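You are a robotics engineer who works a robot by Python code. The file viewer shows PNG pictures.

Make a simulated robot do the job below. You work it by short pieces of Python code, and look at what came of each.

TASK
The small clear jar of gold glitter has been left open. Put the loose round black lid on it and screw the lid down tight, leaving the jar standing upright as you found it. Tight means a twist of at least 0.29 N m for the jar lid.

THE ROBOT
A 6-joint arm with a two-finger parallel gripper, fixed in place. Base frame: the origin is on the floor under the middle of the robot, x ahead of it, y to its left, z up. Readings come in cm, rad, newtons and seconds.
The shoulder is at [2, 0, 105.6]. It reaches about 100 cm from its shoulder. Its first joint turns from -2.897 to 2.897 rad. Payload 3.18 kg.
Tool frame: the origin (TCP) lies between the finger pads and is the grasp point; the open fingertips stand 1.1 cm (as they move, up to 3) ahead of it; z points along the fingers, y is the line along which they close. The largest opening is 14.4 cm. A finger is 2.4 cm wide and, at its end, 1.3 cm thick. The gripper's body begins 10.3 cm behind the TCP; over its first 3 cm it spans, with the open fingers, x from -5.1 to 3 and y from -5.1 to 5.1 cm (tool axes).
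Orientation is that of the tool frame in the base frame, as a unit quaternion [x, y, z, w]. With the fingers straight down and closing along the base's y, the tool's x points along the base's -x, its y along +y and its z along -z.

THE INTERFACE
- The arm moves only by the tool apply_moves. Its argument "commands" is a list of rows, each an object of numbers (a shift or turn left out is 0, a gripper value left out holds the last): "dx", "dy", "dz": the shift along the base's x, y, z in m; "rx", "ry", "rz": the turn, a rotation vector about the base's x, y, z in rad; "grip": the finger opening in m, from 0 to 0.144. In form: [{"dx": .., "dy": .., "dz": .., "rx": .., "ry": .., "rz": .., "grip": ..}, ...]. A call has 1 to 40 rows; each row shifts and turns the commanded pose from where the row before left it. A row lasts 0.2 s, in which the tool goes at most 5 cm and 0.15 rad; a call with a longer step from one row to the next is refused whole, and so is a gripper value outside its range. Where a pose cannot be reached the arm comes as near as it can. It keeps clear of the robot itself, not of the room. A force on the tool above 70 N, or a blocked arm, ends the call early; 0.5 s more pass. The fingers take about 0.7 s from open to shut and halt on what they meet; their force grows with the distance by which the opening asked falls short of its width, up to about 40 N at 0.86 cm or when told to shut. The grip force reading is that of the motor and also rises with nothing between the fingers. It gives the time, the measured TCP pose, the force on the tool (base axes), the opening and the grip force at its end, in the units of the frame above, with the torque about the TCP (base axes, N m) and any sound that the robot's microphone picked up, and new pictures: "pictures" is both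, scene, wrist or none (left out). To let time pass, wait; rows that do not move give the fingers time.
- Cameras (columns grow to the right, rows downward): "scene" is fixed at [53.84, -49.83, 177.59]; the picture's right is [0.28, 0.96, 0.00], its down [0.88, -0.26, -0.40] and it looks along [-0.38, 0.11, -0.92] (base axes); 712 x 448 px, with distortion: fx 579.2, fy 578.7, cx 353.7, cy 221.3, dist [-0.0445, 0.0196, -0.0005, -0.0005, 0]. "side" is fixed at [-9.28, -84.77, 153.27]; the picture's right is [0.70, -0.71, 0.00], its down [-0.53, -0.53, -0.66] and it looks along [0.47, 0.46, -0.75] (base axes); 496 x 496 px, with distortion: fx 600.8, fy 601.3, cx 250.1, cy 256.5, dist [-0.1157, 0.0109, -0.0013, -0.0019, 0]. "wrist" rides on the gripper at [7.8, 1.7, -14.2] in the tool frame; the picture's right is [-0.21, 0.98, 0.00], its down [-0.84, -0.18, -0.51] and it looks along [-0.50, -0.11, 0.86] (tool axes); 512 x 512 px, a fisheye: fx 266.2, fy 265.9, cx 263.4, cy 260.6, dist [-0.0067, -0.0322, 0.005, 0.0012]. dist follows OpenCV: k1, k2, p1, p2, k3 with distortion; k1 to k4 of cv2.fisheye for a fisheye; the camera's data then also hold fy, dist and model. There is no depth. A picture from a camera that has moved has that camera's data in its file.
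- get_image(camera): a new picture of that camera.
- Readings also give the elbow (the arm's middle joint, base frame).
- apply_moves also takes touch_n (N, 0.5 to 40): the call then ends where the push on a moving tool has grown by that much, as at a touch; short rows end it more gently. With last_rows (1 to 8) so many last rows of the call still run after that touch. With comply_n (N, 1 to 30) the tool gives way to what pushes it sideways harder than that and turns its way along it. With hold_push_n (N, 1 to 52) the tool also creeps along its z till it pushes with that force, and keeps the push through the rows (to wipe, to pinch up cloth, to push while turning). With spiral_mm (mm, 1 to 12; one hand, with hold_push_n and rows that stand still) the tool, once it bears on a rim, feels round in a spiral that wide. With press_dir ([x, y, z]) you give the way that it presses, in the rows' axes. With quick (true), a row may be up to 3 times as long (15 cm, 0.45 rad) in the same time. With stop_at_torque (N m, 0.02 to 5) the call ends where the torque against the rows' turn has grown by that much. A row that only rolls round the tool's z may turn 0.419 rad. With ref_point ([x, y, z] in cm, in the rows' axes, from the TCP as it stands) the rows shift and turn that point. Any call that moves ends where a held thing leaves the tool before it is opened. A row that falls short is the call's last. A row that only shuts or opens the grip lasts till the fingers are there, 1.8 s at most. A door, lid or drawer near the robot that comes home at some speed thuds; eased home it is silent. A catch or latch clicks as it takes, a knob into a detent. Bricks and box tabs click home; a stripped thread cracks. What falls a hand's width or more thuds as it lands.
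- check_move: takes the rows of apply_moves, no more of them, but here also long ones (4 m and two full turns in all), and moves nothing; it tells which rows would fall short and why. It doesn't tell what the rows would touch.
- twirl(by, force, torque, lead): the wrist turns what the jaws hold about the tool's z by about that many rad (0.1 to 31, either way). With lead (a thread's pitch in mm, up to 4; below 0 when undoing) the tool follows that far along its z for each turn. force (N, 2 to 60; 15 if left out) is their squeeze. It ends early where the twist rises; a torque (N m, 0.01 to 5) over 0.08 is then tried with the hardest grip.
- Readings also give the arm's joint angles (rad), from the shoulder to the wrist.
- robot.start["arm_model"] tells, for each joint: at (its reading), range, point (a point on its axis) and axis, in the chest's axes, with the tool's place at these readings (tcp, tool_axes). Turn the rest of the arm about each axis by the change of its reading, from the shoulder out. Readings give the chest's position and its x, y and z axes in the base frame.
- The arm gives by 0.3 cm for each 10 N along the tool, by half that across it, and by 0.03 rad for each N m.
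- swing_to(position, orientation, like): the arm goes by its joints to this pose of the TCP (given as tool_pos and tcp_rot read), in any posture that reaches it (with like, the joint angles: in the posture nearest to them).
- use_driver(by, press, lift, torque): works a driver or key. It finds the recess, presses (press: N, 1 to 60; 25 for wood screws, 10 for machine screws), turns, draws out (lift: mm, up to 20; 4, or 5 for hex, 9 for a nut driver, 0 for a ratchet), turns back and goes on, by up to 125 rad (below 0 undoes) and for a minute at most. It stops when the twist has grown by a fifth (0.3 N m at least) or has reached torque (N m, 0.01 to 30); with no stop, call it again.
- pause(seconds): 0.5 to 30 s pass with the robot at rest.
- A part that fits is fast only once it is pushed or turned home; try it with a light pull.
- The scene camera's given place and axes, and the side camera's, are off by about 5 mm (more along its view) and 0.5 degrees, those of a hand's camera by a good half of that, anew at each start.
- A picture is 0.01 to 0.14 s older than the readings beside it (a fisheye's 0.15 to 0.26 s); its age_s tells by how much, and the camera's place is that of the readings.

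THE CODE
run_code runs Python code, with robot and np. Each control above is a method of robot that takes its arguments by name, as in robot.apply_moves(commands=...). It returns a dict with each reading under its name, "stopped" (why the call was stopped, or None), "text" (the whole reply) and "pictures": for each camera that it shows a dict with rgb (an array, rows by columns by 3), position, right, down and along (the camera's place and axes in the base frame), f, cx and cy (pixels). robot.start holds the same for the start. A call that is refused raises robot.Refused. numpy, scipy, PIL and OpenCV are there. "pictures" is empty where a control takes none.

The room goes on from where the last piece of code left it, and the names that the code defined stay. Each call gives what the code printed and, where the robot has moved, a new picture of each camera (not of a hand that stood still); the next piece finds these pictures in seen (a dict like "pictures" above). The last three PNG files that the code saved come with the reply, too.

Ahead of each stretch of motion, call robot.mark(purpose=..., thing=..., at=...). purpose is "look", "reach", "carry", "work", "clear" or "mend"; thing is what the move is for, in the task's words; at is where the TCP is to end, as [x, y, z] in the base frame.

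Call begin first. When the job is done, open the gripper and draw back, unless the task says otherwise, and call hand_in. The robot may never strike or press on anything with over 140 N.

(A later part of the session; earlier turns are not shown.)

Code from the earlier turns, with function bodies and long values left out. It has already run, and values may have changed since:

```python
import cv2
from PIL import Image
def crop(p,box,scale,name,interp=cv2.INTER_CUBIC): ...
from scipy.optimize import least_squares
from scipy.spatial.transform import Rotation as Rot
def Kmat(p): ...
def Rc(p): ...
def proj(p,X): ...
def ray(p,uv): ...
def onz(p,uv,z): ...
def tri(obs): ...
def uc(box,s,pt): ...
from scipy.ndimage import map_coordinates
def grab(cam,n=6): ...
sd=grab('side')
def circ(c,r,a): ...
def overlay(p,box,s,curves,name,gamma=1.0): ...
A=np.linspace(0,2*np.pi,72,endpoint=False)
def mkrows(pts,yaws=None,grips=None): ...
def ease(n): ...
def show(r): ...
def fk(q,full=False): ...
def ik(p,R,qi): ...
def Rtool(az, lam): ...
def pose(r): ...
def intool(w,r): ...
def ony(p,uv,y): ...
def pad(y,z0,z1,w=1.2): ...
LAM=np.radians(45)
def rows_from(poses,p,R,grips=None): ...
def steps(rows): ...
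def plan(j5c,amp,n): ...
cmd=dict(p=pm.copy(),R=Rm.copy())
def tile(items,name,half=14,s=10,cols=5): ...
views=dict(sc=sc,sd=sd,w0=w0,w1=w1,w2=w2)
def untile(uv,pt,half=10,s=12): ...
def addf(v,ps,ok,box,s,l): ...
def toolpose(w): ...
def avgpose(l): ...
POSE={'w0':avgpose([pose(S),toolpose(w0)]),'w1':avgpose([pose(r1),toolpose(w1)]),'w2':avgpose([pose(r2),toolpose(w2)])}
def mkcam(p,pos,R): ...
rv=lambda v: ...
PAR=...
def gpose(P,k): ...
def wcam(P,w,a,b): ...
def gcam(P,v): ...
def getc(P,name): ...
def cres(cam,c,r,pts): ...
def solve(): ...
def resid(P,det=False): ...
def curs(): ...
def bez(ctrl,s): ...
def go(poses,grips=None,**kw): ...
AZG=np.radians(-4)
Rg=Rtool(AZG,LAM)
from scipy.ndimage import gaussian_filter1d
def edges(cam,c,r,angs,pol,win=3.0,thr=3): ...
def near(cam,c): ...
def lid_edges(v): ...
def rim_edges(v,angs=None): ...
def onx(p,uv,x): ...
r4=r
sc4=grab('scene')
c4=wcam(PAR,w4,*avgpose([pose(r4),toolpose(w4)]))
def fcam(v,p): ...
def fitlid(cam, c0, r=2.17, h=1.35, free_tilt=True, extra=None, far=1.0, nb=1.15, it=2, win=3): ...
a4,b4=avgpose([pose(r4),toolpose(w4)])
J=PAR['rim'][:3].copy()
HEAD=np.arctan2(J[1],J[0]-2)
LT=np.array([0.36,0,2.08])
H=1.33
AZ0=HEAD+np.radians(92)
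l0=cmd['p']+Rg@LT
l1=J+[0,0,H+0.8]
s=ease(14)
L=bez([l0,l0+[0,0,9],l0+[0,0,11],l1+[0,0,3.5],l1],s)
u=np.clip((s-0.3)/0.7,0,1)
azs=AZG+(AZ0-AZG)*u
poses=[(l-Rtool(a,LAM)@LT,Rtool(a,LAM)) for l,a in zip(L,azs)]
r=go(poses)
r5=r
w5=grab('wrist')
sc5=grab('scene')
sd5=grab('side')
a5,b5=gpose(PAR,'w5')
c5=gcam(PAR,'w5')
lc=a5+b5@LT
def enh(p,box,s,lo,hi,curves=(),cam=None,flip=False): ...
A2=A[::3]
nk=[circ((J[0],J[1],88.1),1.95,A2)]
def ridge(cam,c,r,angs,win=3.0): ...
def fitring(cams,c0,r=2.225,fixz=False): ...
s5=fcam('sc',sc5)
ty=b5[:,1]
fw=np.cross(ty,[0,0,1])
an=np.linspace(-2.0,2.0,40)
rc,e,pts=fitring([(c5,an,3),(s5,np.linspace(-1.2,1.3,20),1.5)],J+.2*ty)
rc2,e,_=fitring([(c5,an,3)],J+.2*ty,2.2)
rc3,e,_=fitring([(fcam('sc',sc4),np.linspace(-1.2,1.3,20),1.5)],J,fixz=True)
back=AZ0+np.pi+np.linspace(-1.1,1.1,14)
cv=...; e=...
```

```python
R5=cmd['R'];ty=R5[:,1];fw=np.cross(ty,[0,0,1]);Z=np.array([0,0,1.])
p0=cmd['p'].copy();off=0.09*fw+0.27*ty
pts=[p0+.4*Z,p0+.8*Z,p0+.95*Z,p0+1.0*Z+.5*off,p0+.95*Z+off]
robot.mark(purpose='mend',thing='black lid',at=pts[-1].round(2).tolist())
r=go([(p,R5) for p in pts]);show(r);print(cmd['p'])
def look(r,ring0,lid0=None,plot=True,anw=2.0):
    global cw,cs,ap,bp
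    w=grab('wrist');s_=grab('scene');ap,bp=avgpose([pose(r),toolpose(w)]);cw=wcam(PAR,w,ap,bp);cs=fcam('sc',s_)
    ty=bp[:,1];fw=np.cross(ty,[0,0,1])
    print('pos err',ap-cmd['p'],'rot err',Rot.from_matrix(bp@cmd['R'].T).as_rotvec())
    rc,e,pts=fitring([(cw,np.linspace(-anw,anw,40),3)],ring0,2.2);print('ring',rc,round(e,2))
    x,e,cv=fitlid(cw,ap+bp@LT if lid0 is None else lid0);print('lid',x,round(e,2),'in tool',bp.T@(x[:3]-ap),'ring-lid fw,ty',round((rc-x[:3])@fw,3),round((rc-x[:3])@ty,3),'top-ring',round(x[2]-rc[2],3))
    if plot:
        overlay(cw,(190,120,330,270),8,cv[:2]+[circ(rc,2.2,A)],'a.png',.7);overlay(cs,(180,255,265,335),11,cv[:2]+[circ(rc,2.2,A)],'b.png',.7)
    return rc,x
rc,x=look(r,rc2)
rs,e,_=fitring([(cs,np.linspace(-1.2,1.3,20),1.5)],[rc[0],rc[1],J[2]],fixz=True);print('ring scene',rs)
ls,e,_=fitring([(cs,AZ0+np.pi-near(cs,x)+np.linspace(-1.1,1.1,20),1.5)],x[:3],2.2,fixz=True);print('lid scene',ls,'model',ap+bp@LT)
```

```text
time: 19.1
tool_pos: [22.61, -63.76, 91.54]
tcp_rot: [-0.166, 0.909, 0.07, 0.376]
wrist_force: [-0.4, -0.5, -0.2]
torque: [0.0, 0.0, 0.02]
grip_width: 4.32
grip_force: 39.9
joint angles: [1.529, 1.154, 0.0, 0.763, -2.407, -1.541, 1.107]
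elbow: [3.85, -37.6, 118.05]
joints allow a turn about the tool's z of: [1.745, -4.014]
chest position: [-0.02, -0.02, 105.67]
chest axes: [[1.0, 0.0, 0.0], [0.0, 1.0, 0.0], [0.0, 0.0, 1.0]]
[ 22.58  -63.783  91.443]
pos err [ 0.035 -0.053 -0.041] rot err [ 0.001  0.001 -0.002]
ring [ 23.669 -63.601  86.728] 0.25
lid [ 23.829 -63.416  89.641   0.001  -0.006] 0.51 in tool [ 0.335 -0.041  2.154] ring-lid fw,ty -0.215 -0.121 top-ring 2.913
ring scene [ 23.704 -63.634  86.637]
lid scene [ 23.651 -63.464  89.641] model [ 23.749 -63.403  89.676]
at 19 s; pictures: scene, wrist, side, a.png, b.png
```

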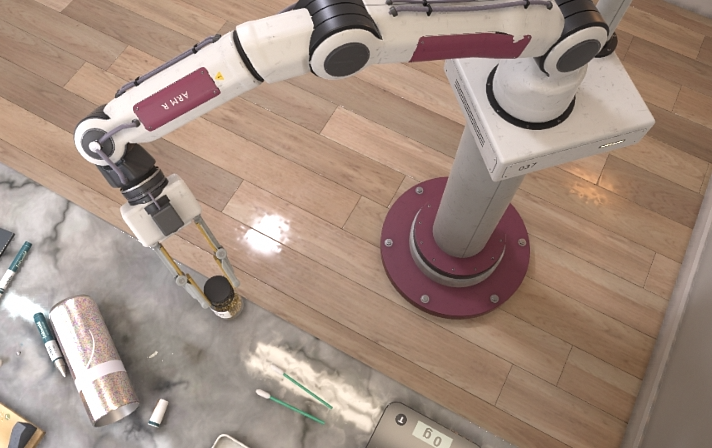

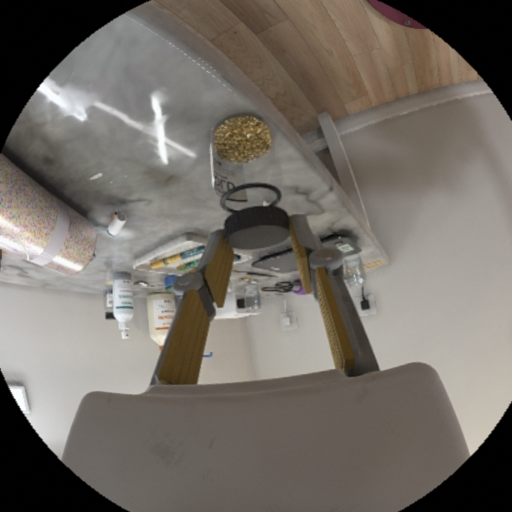

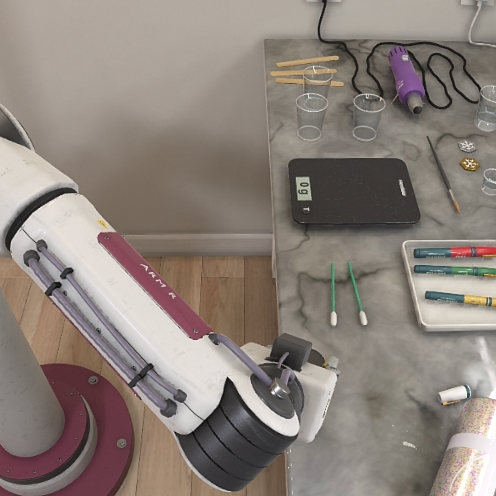

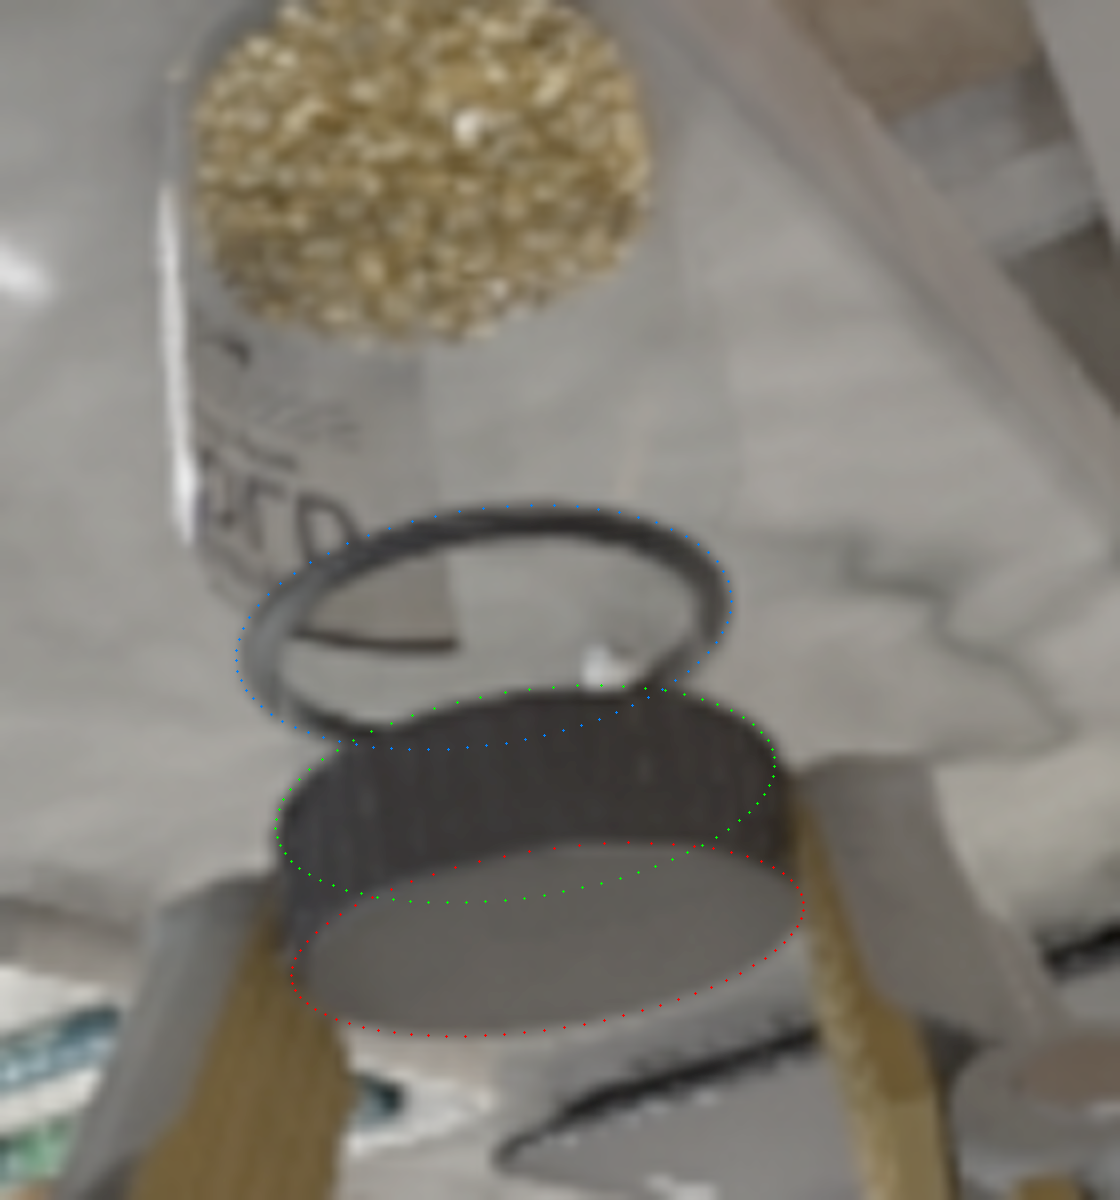

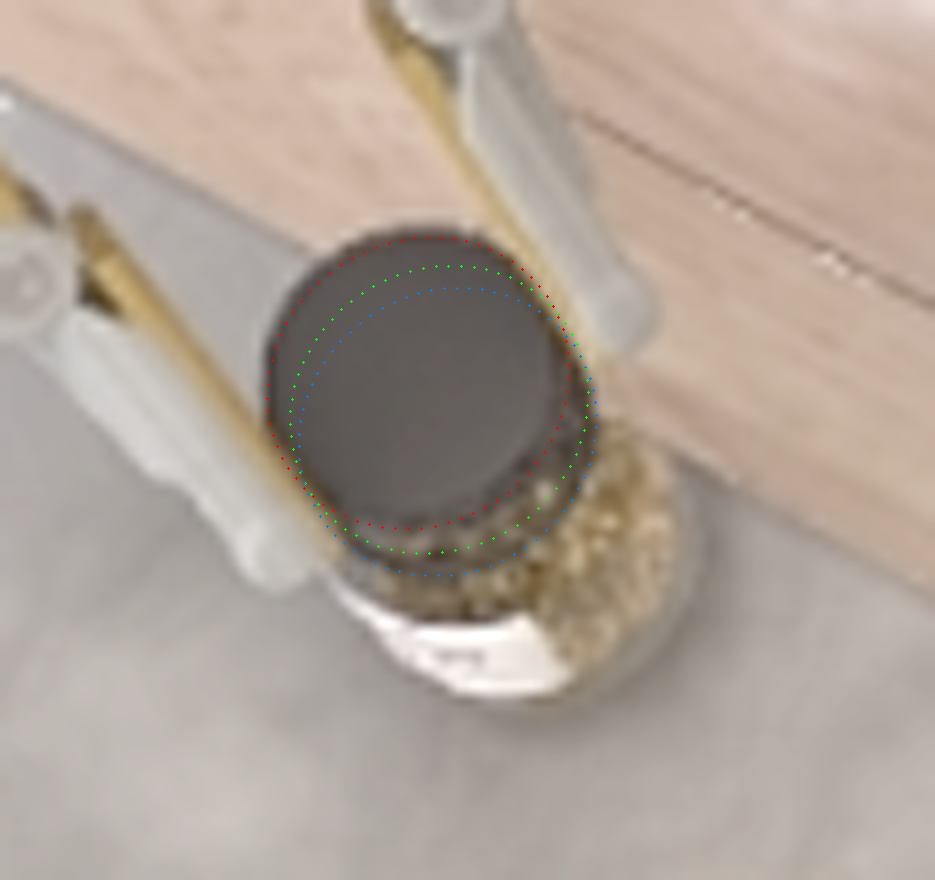

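```python
p0=cmd['p'].copy();off=-0.07*fw-0.15*ty
pts=[p0+off,p0+off]+[p0+off-Z*0.15*i for i in range(1,11)]
robot.mark(purpose='carry',thing='black lid',at=(p0+off-Z*1.1).round(2).tolist())
r=go([(p,R5) for p in pts],touch_n=3);show(r);print(p0+off,cmd['p'])
rc,x=look(r,rc,anw=1.5)
```

```text
time: 20.8
tool_pos: [22.63, -63.9, 91.22]
tcp_rot: [-0.166, 0.909, 0.07, 0.376]
wrist_force: [0.0, 0.4, 0.5]
torque: [0.01, 0.02, 0.03]
grip_width: 4.32
grip_force: 39.7
joint angles: [1.527, 1.164, 0.0, 0.745, -2.407, -1.545, 1.11]
elbow: [3.71, -37.72, 117.88]
joints allow a turn about the tool's z of: [1.745, -4.014]
chest position: [-0.02, -0.02, 105.67]
chest axes: [[1.0, 0.0, 0.0], [0.0, 1.0, 0.0], [0.0, 0.0, 1.0]]
stopped in row 6: the force on the tool changed by as much as was asked; the commanded pose now lies on the row's line, as far along as the tool got
[ 22.568 -63.948  91.443] [ 22.568 -63.948  89.943]
pos err [ 0.015 -0.033  1.243] rot err [ 0.001  0.002 -0.001]
ring [ 23.873 -63.507  86.577] 0.46
lid [ 23.844 -63.548  89.409   0.003  -0.007] 0.28 in tool [ 0.311 -0.047  2.199] ring-lid fw,ty 0.041 0.023 top-ring 2.833
at 21 s; pictures: scene, wrist, side, a.png, b.png
```

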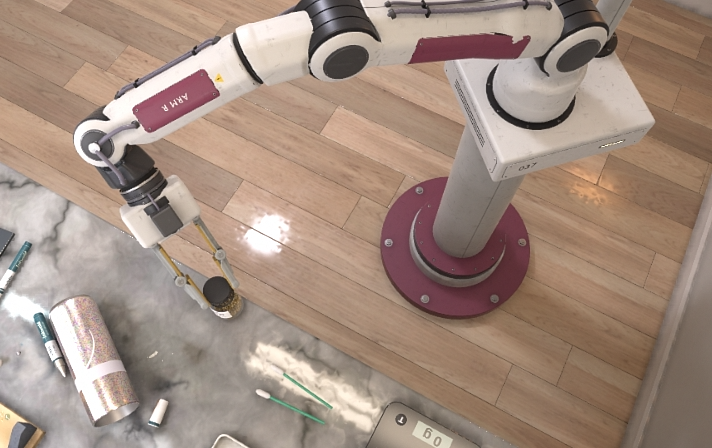

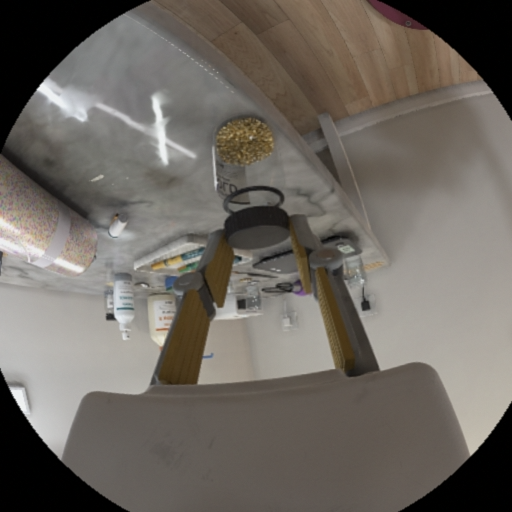

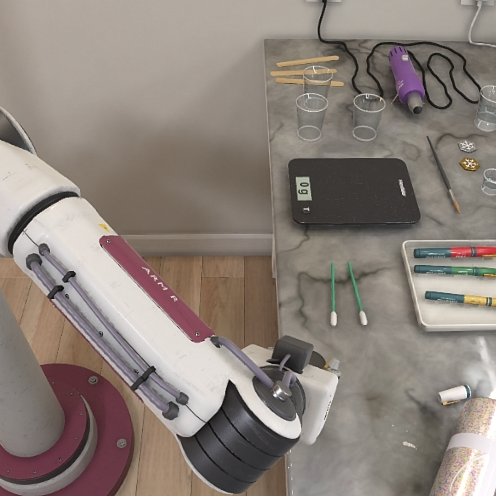

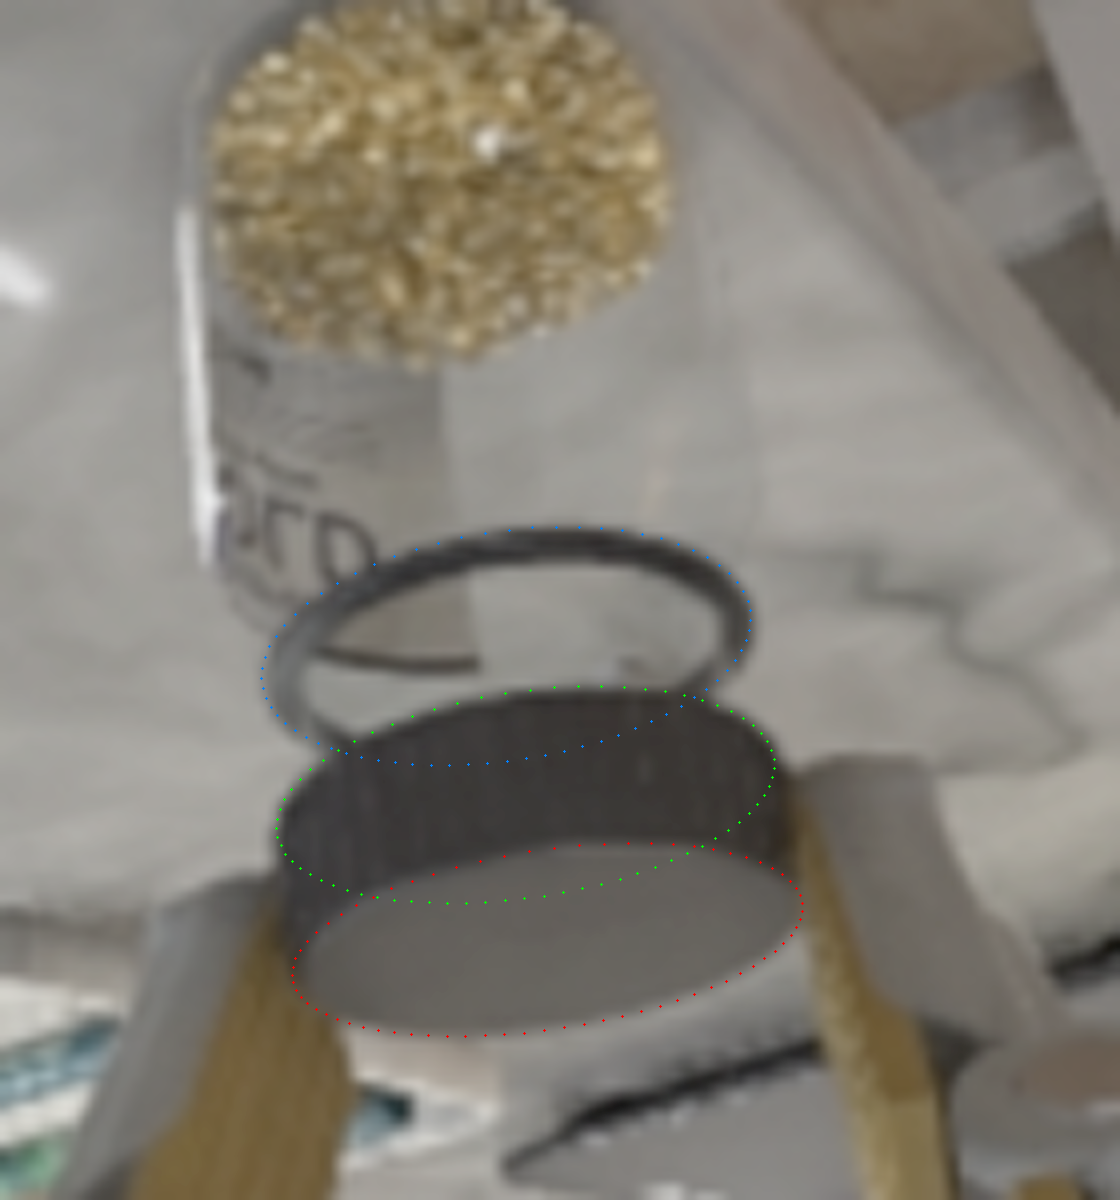

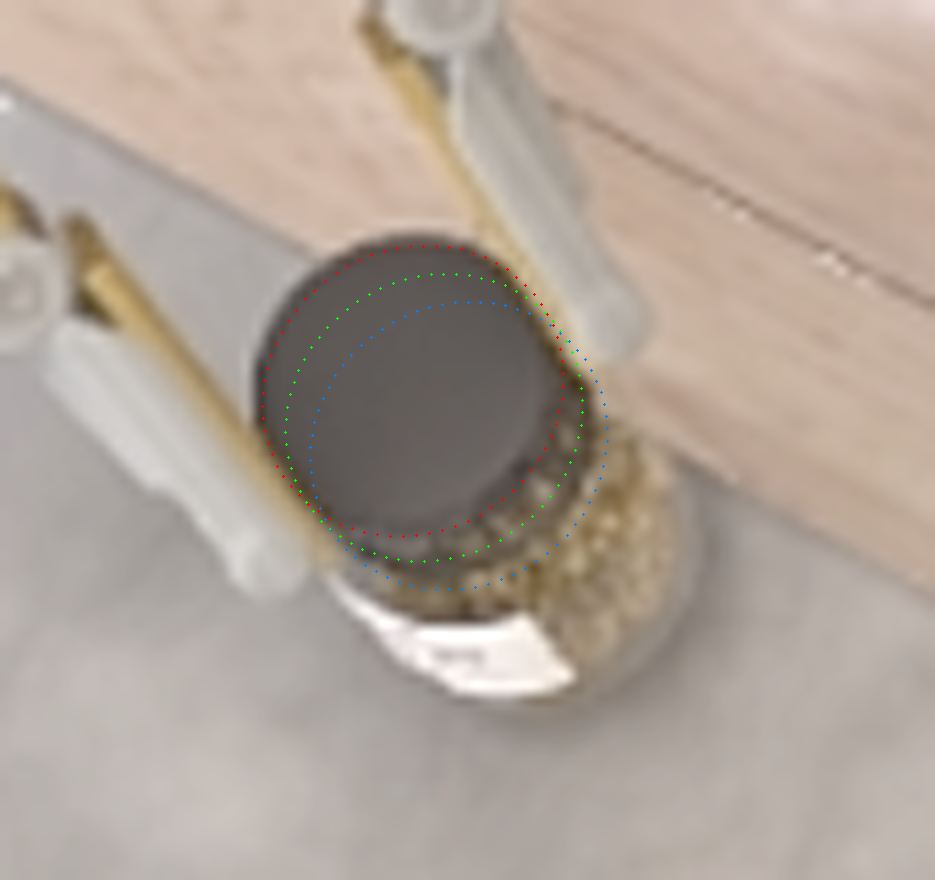

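```python
r7=r;a7,b7=ap,bp
cmd['p']=np.array([22.568,-63.948,91.2])
s7=fcam('sc',grab('scene',20));w7=wcam(PAR,grab('wrist',20),a7,b7)
lc=a7+b7@LT;print('model lid',lc,'J',J)
def fit2(cam,sets,c0,free_r=False):
    f=lambda x:np.concatenate([cres(cam,np.r_[x[:2],c0[2]+dz],r+(x[2] if free_r else 0),p) for r,dz,p in sets]+[[x[2]*.01]])
    o=least_squares(f,np.r_[c0[:2],0],loss='soft_l1',f_scale=.3);return o.x,np.sqrt((o.fun**2).mean()).round(2)
back=AZ0+np.pi+np.linspace(-1.15,1.15,24);front=AZ0+np.linspace(-.9,.9,16)
eb=edges(s7,lc,2.17,back,1,1.5);ef=edges(s7,lc,2.1,front,-1,1.5,1)
print('now back only',fit2(s7,[(2.17,0,eb)],lc),'both',fit2(s7,[(2.17,0,eb),(2.17,0,ef)],lc,True),'front only',fit2(s7,[(2.17,0,ef)],lc))
l4=a4+b4@LT;s4=fcam('sc',sc4)
for cam,l in((gcam(PAR,'sc'),PAR['lid'][:3]),(s4,l4)):
    e1=edges(cam,l,2.17,back-AZ0+AZG,1,1.5);e2=edges(cam,l,2.1,front-AZ0+AZG+.2,-1,1.5,1)
    print(l,'back only',fit2(cam,[(2.17,0,e1)],l),'both',fit2(cam,[(2.17,0,e1),(2.17,0,e2)],l,True))
er=edges(s7,J,2.225,near(s7,J)+np.linspace(-1.2,1.3,20),1,1.5);print('ring now',fit2(s7,[(2.225,0,er)],J))
er=edges(w7,J,2.225,near(w7,J)+np.linspace(-2,2,40),1,3);print('ring wrist, z fixed',fit2(w7,[(2.225,0,er)],J,True))
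overlay(s7,(190,265,255,325),16,[circ((J[0],J[1],lc[2]),2.17,A),eb,ef],'a.png',.5)
Image.fromarray(enh(w7,(210,175,305,240),14,20,150,[circ(J,2.225,A),circ((J[0],J[1],lc[2]-H),2.17,A)])).save('b.png')
Image.fromarray(enh(c4,(350,285,430,335),16,140,190,[circ((J[0],J[1],z),1.95,A2) for z in (86.8,88.1)],flip=True)).save('c.png')
```

```text
model lid [ 23.716 -63.547  89.459] J [ 23.728 -63.634  86.637]
now back only (array([ 23.64, -63.65,   0.  ]), np.float64(0.1)) both (array([ 23.608, -63.646,  -0.023]), np.float64(0.3)) front only (array([ 23.556, -63.593,   0.   ]), np.float64(0.41))
[ 22.026 -71.593  81.208] back only (array([ 22.023, -71.564,   0.   ]), np.float64(0.26)) both (array([ 22.007, -71.547,  -0.009]), np.float64(0.26))
[ 22.022 -71.67   81.218] back only (array([ 22.029, -71.695,   0.   ]), np.float64(0.47)) both (array([ 22.012, -71.69 ,  -0.017]), np.float64(0.43))
ring now (array([ 23.684, -63.629,   0.   ]), np.float64(0.23))
ring wrist, z fixed (array([ 23.797, -63.52 ,  -0.016]), np.float64(0.32))
at 21 s; pictures: a.png, b.png, c.png
```

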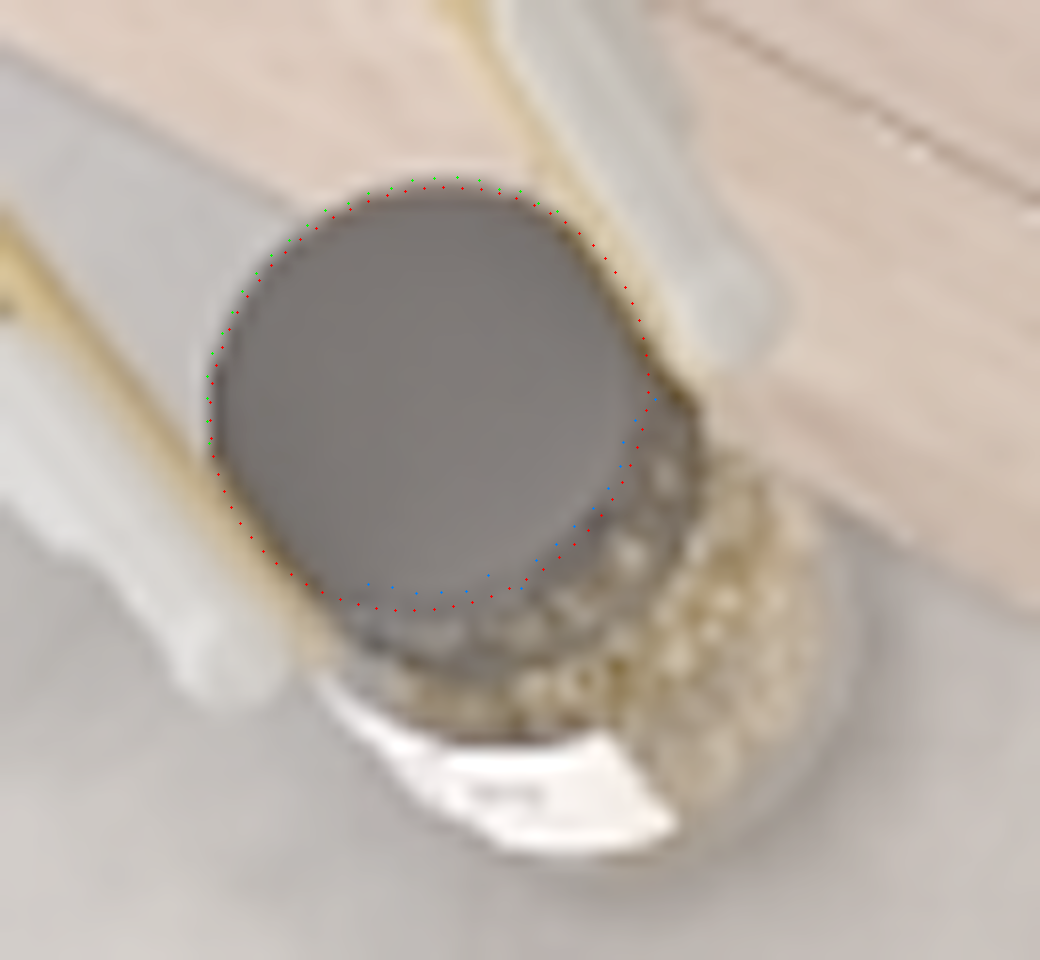

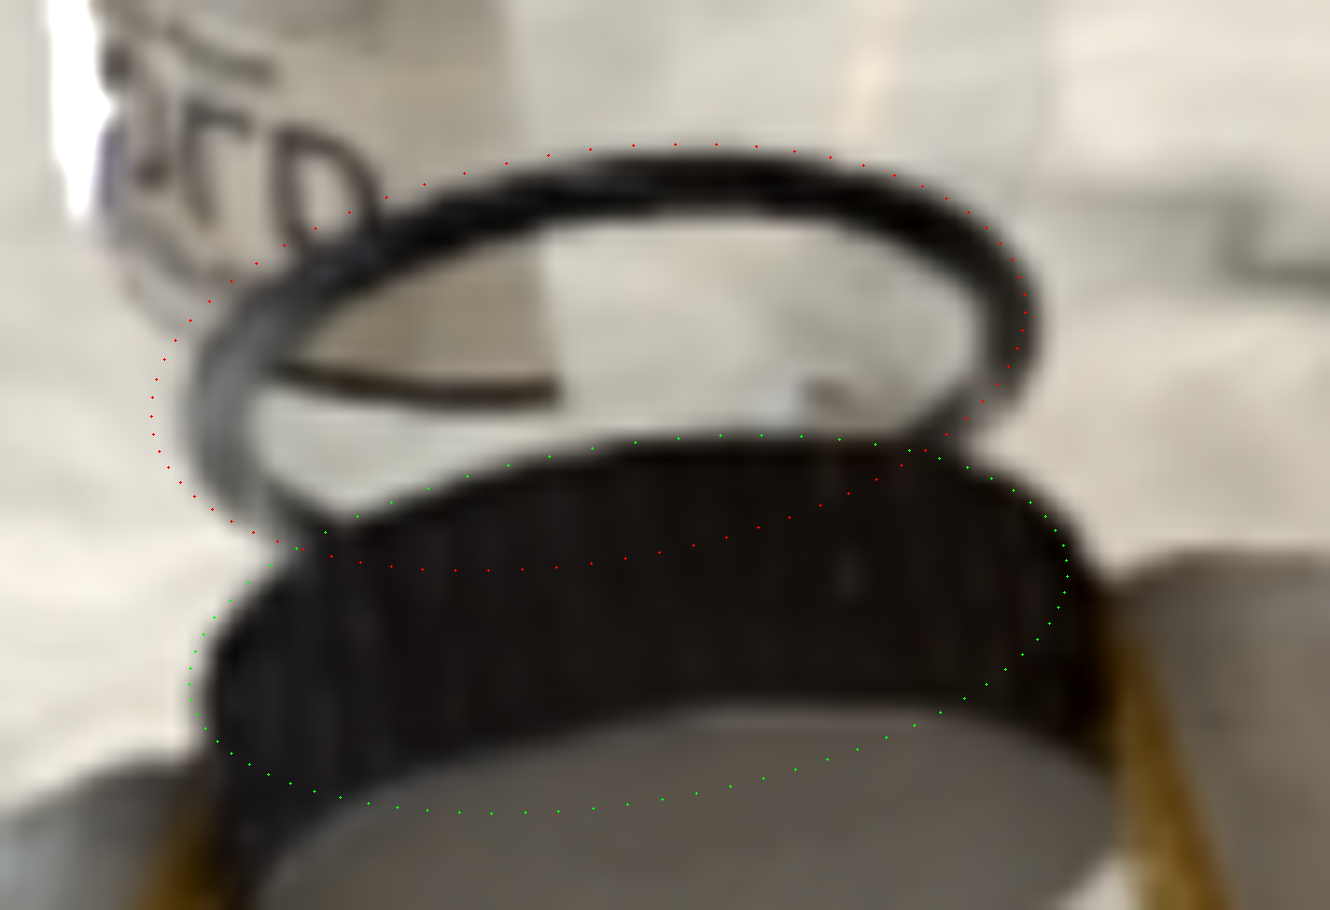

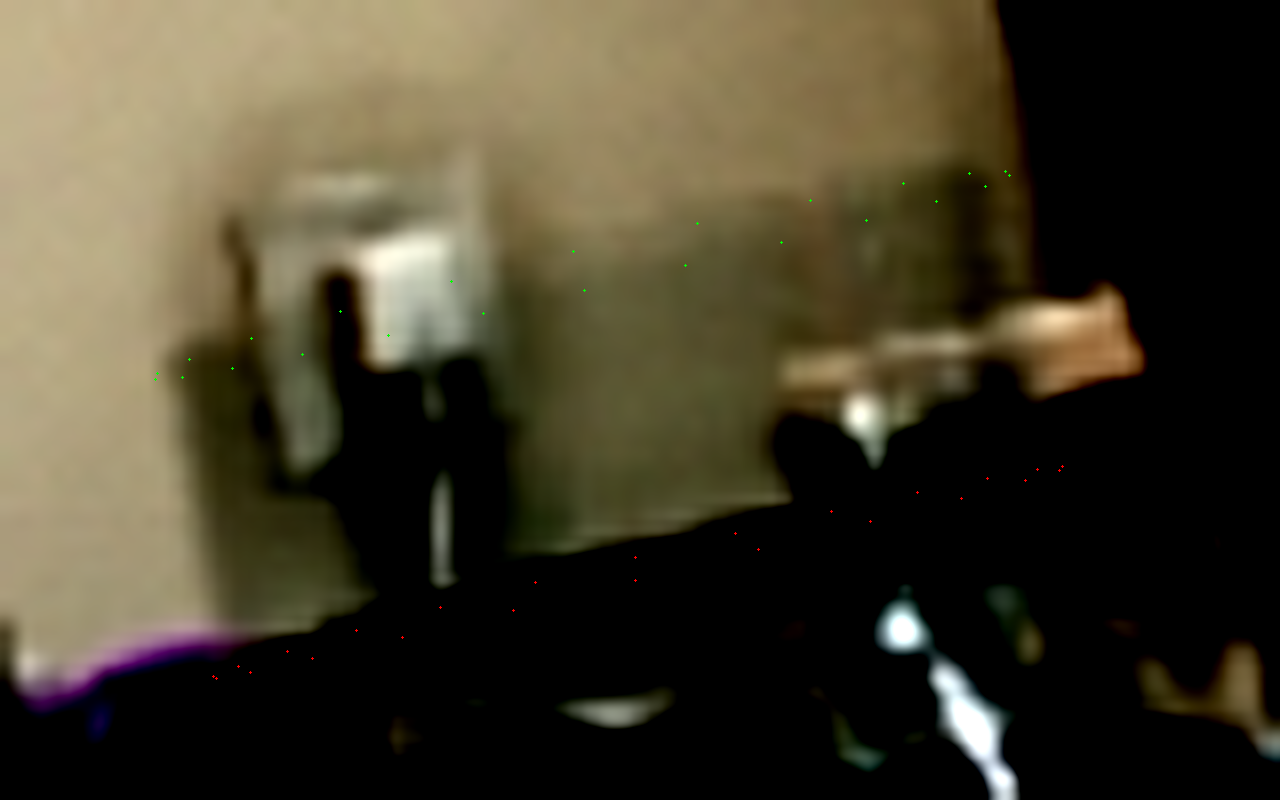

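```python
def wrench(r,ref=None):
    p,R=pose(r);F=np.array(r['wrist_force']);T=np.array(r['torque']);o=R@(LT if ref is None else ref)/100
    T=T-np.cross(o,F);ty=R[:,1];fw=np.cross(ty,[0,0,1])
    print('F fw,ty,z',np.array([F@fw,F@ty,F[2]]),'T at lid fw,ty,z',np.array([T@fw,T@ty,T[2]]))
p0=cmd['p'].copy();off=np.array([0.078,0.03,0])
pts=[p0+.08*Z+.3*off,p0+.08*Z+off]+[p0+off-Z*0.12*i for i in range(0,13)]
robot.mark(purpose='carry',thing='black lid',at=(p0+off-Z*0.9).round(2).tolist())
r=go([(p,R5) for p in pts],touch_n=7);show(r);wrench(r)
if r['stopped']: cmd['p'][2]=r['tool_pos'][2]-0.04*r['wrist_force'][2]
rc,x=look(r,J,anw=1.7)
```

```text
time: 24.1
tool_pos: [22.62, -64.01, 90.61]
tcp_rot: [-0.166, 0.909, 0.07, 0.376]
wrist_force: [0.0, -0.3, 0.0]
torque: [-0.02, -0.03, 0.01]
grip_width: 4.32
grip_force: 39.6
joint angles: [1.527, 1.175, 0.0, 0.745, -2.405, -1.538, 1.105]
elbow: [3.8, -37.58, 117.21]
joints allow a turn about the tool's z of: [1.92, -4.014]
chest position: [-0.02, -0.02, 105.67]
chest axes: [[1.0, 0.0, 0.0], [0.0, 1.0, 0.0], [0.0, 0.0, 1.0]]
stopped in row 14: the force on the tool changed by as much as was asked; the commanded pose now lies on the row's line, as far along as the tool got
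F fw,ty,z [-0.106 -0.281  0.   ] T at lid fw,ty,z [-0.024 -0.023  0.013]
pos err [-0.007 -0.153 -0.101] rot err [ 0.002  0.002 -0.001]
ring [ 23.875 -63.632  86.592] 0.64
lid [ 23.863 -63.673  88.753  -0.001  -0.008] 0.44 in tool [ 0.33  -0.066  2.151] ring-lid fw,ty 0.025 0.03 top-ring 2.161
at 24 s; pictures: scene, wrist, side, a.png, b.png
```

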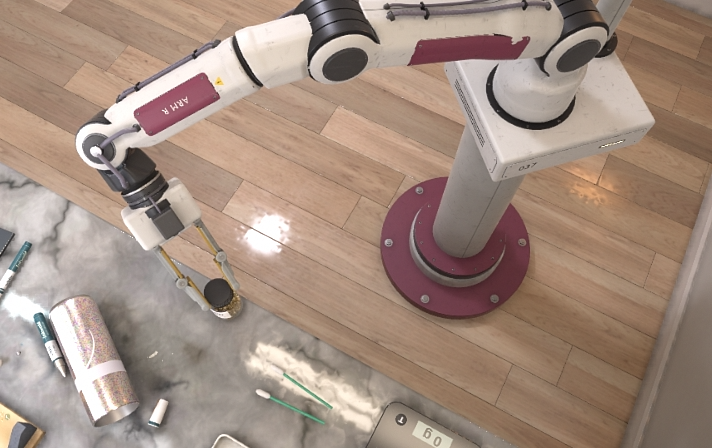

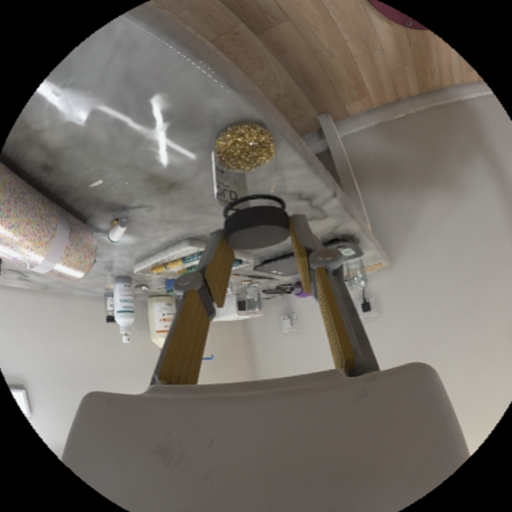

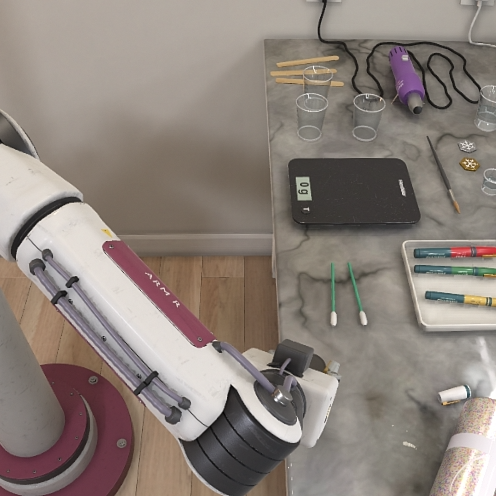

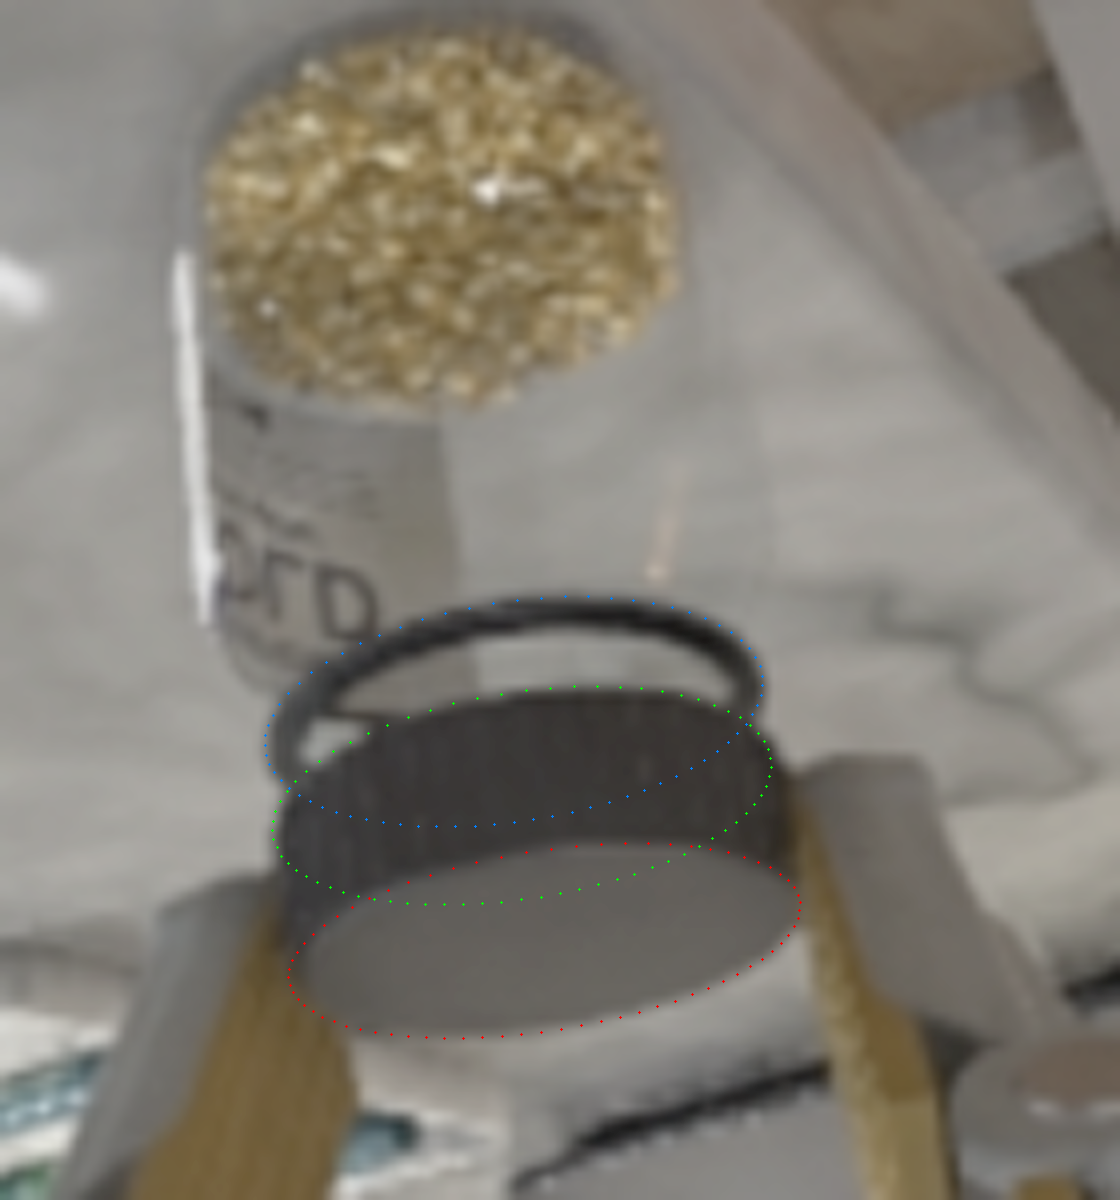

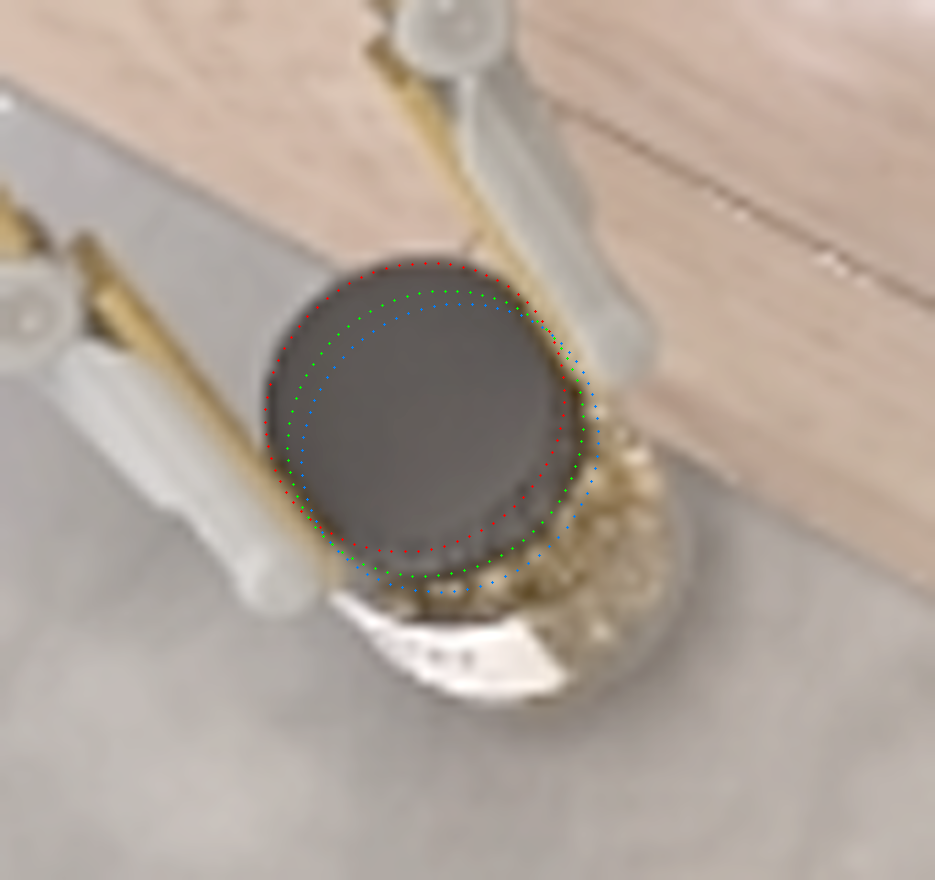

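```python
def azof(R): return np.arctan2(R[1,2],R[0,2])
def prof(n,k=3.0):
    v=np.minimum(1,np.minimum(np.arange(1,n+1),np.arange(n,0,-1))/k);return np.cumsum(v)/v.sum()
def cone(ph1,n,shift=np.zeros(3),s=None):
    c=cmd['p']+cmd['R']@LT;a0=azof(cmd['R']);a1=HEAD+np.radians(ph1);out=[]
    for t in (prof(n) if s is None else s):
        R=Rtool(a0+(a1-a0)*t,LAM);out.append((c+shift*t-R@LT,R))
    return out
ref_s=cs;ref_w=cw
ps=cone(45,13)
robot.mark(purpose='work',thing='black lid',at=cone(-92,5)[-1][0].round(2).tolist())
r=go(ps,hold_push_n=12,press_dir=[0,0,-1],stop_at_torque=0.3);show(r);wrench(r)
rc,x=look(r,J,anw=1.7)
Image.fromarray(np.hstack([enh(p,(195,268,255,328),12,0,255) for p in (ref_s,cs)])).save('b.png')
```

```text
time: 27.1
tool_pos: [22.6, -63.22, 90.42]
tcp_rot: [0.206, 0.899, -0.089, 0.376]
wrist_force: [-0.5, -1.8, 13.1]
torque: [-0.09, -0.03, 0.02]
grip_width: 4.32
grip_force: 40.8
joint angles: [1.506, 0.754, 0.0, 1.662, -1.885, -0.709, 1.084]
elbow: [3.94, -29.49, 131.69]
joints allow a turn about the tool's z of: [1.92, -4.014]
chest position: [-0.03, -0.0, 105.67]
chest axes: [[1.0, 0.0, 0.0001], [0.0, 1.0, -0.0002], [-0.0001, 0.0002, 1.0]]
F fw,ty,z [ 0.338 -1.904 13.1  ] T at lid fw,ty,z [-0.035  0.1    0.043]
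pos err [-0.146 -0.262 -0.239] rot err [-0.008 -0.005  0.005]
ring [ 23.7   -63.814  86.524] 0.28
lid [ 23.656 -63.764  88.666  -0.004  -0.012] 0.38 in tool [ 0.345 -0.005  2.08 ] ring-lid fw,ty 0.062 -0.016 top-ring 2.142
at 27 s; pictures: scene, wrist, side, a.png, b.png
```

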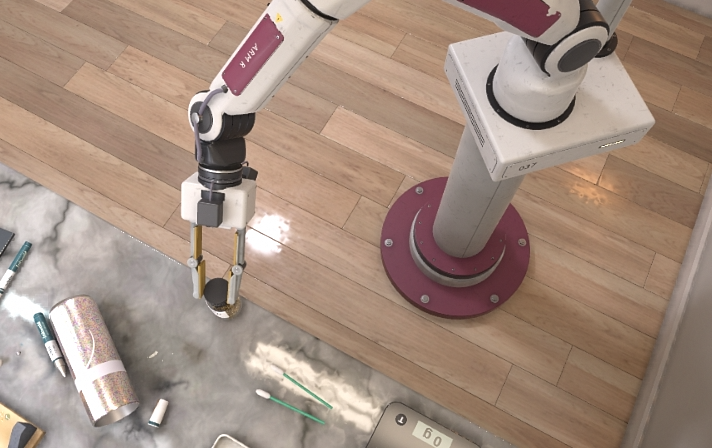

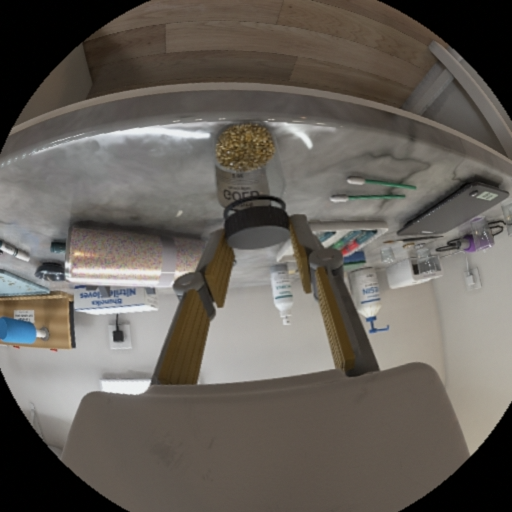

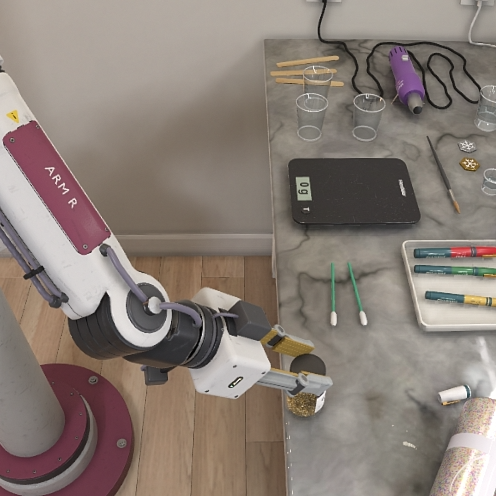

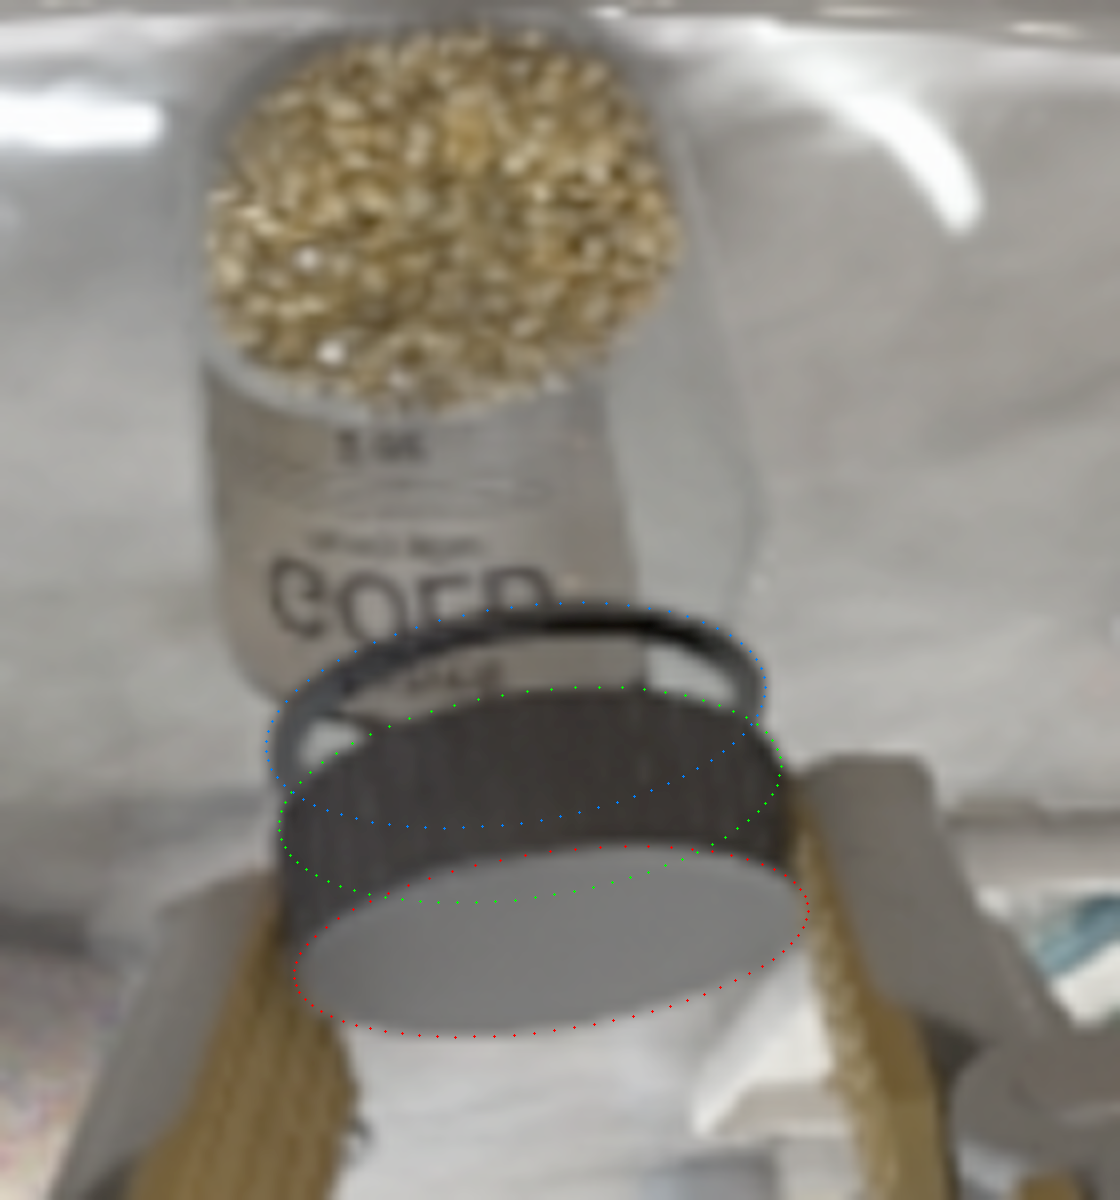

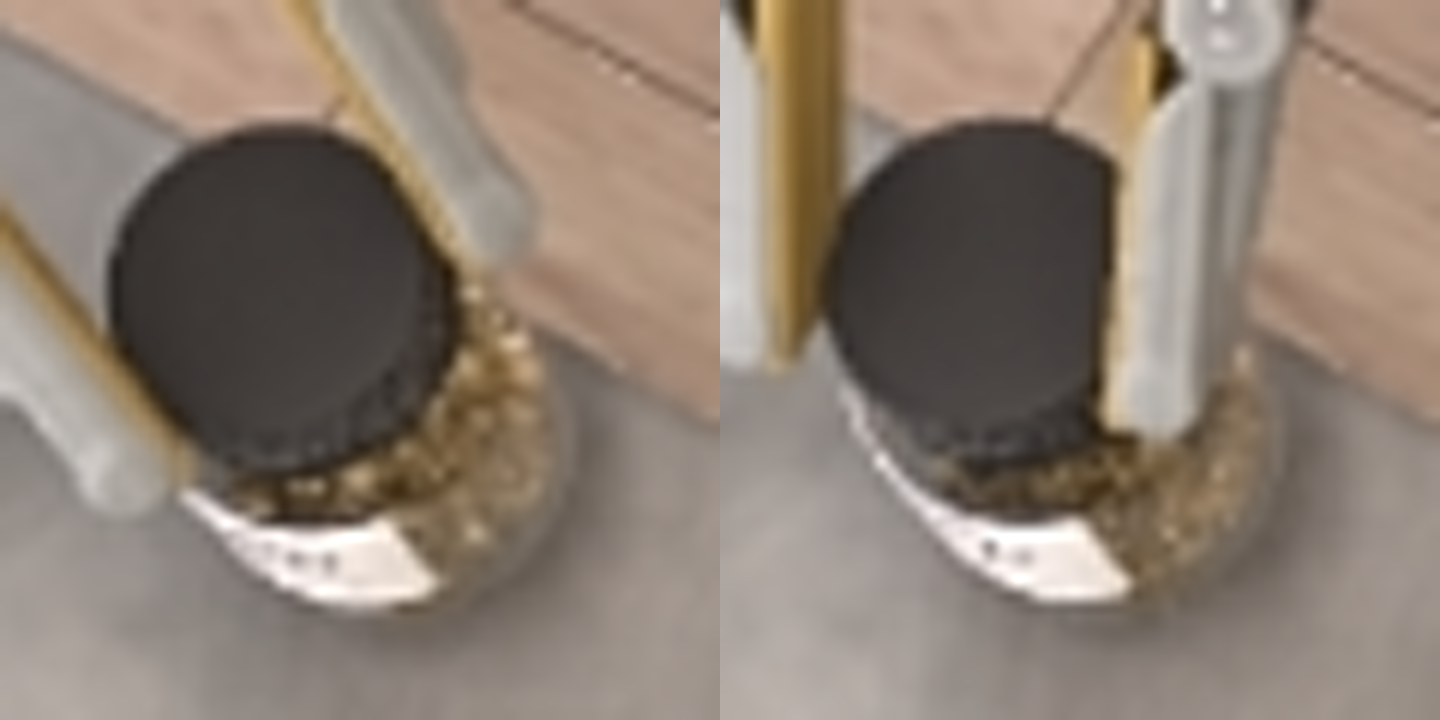

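```python
def sweep_s(ph0,ph1,n):
    ph=np.linspace(ph0,ph1,400);cost=1+0.7*np.exp(-(ph/22)**2);C=np.cumsum(cost);C=(C-C[0])/(C[-1]-C[0])
    return np.interp(prof(n),C,np.linspace(0,1,400))
cmd['p'][2]=ap[2]
ps=cone(-92,38,s=sweep_s(45,-92,38))
r=go(ps,hold_push_n=15,press_dir=[0,0,-1],stop_at_torque=0.25);show(r);wrench(r)
rc,x=look(r,J,anw=1.7)
cd=fcam('sd',grab('side'))
Image.fromarray(np.vstack([np.hstack([enh(p,(195,268,255,328),10,0,255) for p in (ref_s,cs)]),np.hstack([enh(p,(277,348,337,423),10,0,255) for p in (sd,cd)])])).save('b.png')
```

```text
time: 35.2
tool_pos: [24.9, -62.98, 90.34]
tcp_rot: [0.912, 0.136, -0.383, 0.059]
wrist_force: [-0.6, 2.0, 12.4]
torque: [0.1, 0.16, -0.01]
grip_width: 4.32
grip_force: 39.8
joint angles: [0.951, 1.18, 0.0, 0.747, 2.398, -1.538, -1.094]
elbow: [23.83, -30.98, 117.32]
joints allow a turn about the tool's z of: [4.014, -1.92]
chest position: [-0.03, -0.0, 105.67]
chest axes: [[1.0, 0.0, 0.0001], [0.0, 1.0, -0.0002], [-0.0001, 0.0002, 1.0]]
F fw,ty,z [-0.013 -2.045 12.4  ] T at lid fw,ty,z [-0.107  0.029  0.016]
pos err [-0.083  0.068 -0.129] rot err [-0.005  0.008  0.003]
ring [ 23.498 -63.452  86.517] 0.33
lid [ 23.783 -63.399  88.62    0.011   0.006] 0.61 in tool [0.363 0.001 1.943] ring-lid fw,ty 0.288 -0.038 top-ring 2.103
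at 35 s; pictures: scene, wrist, side, a.png, b.png
```

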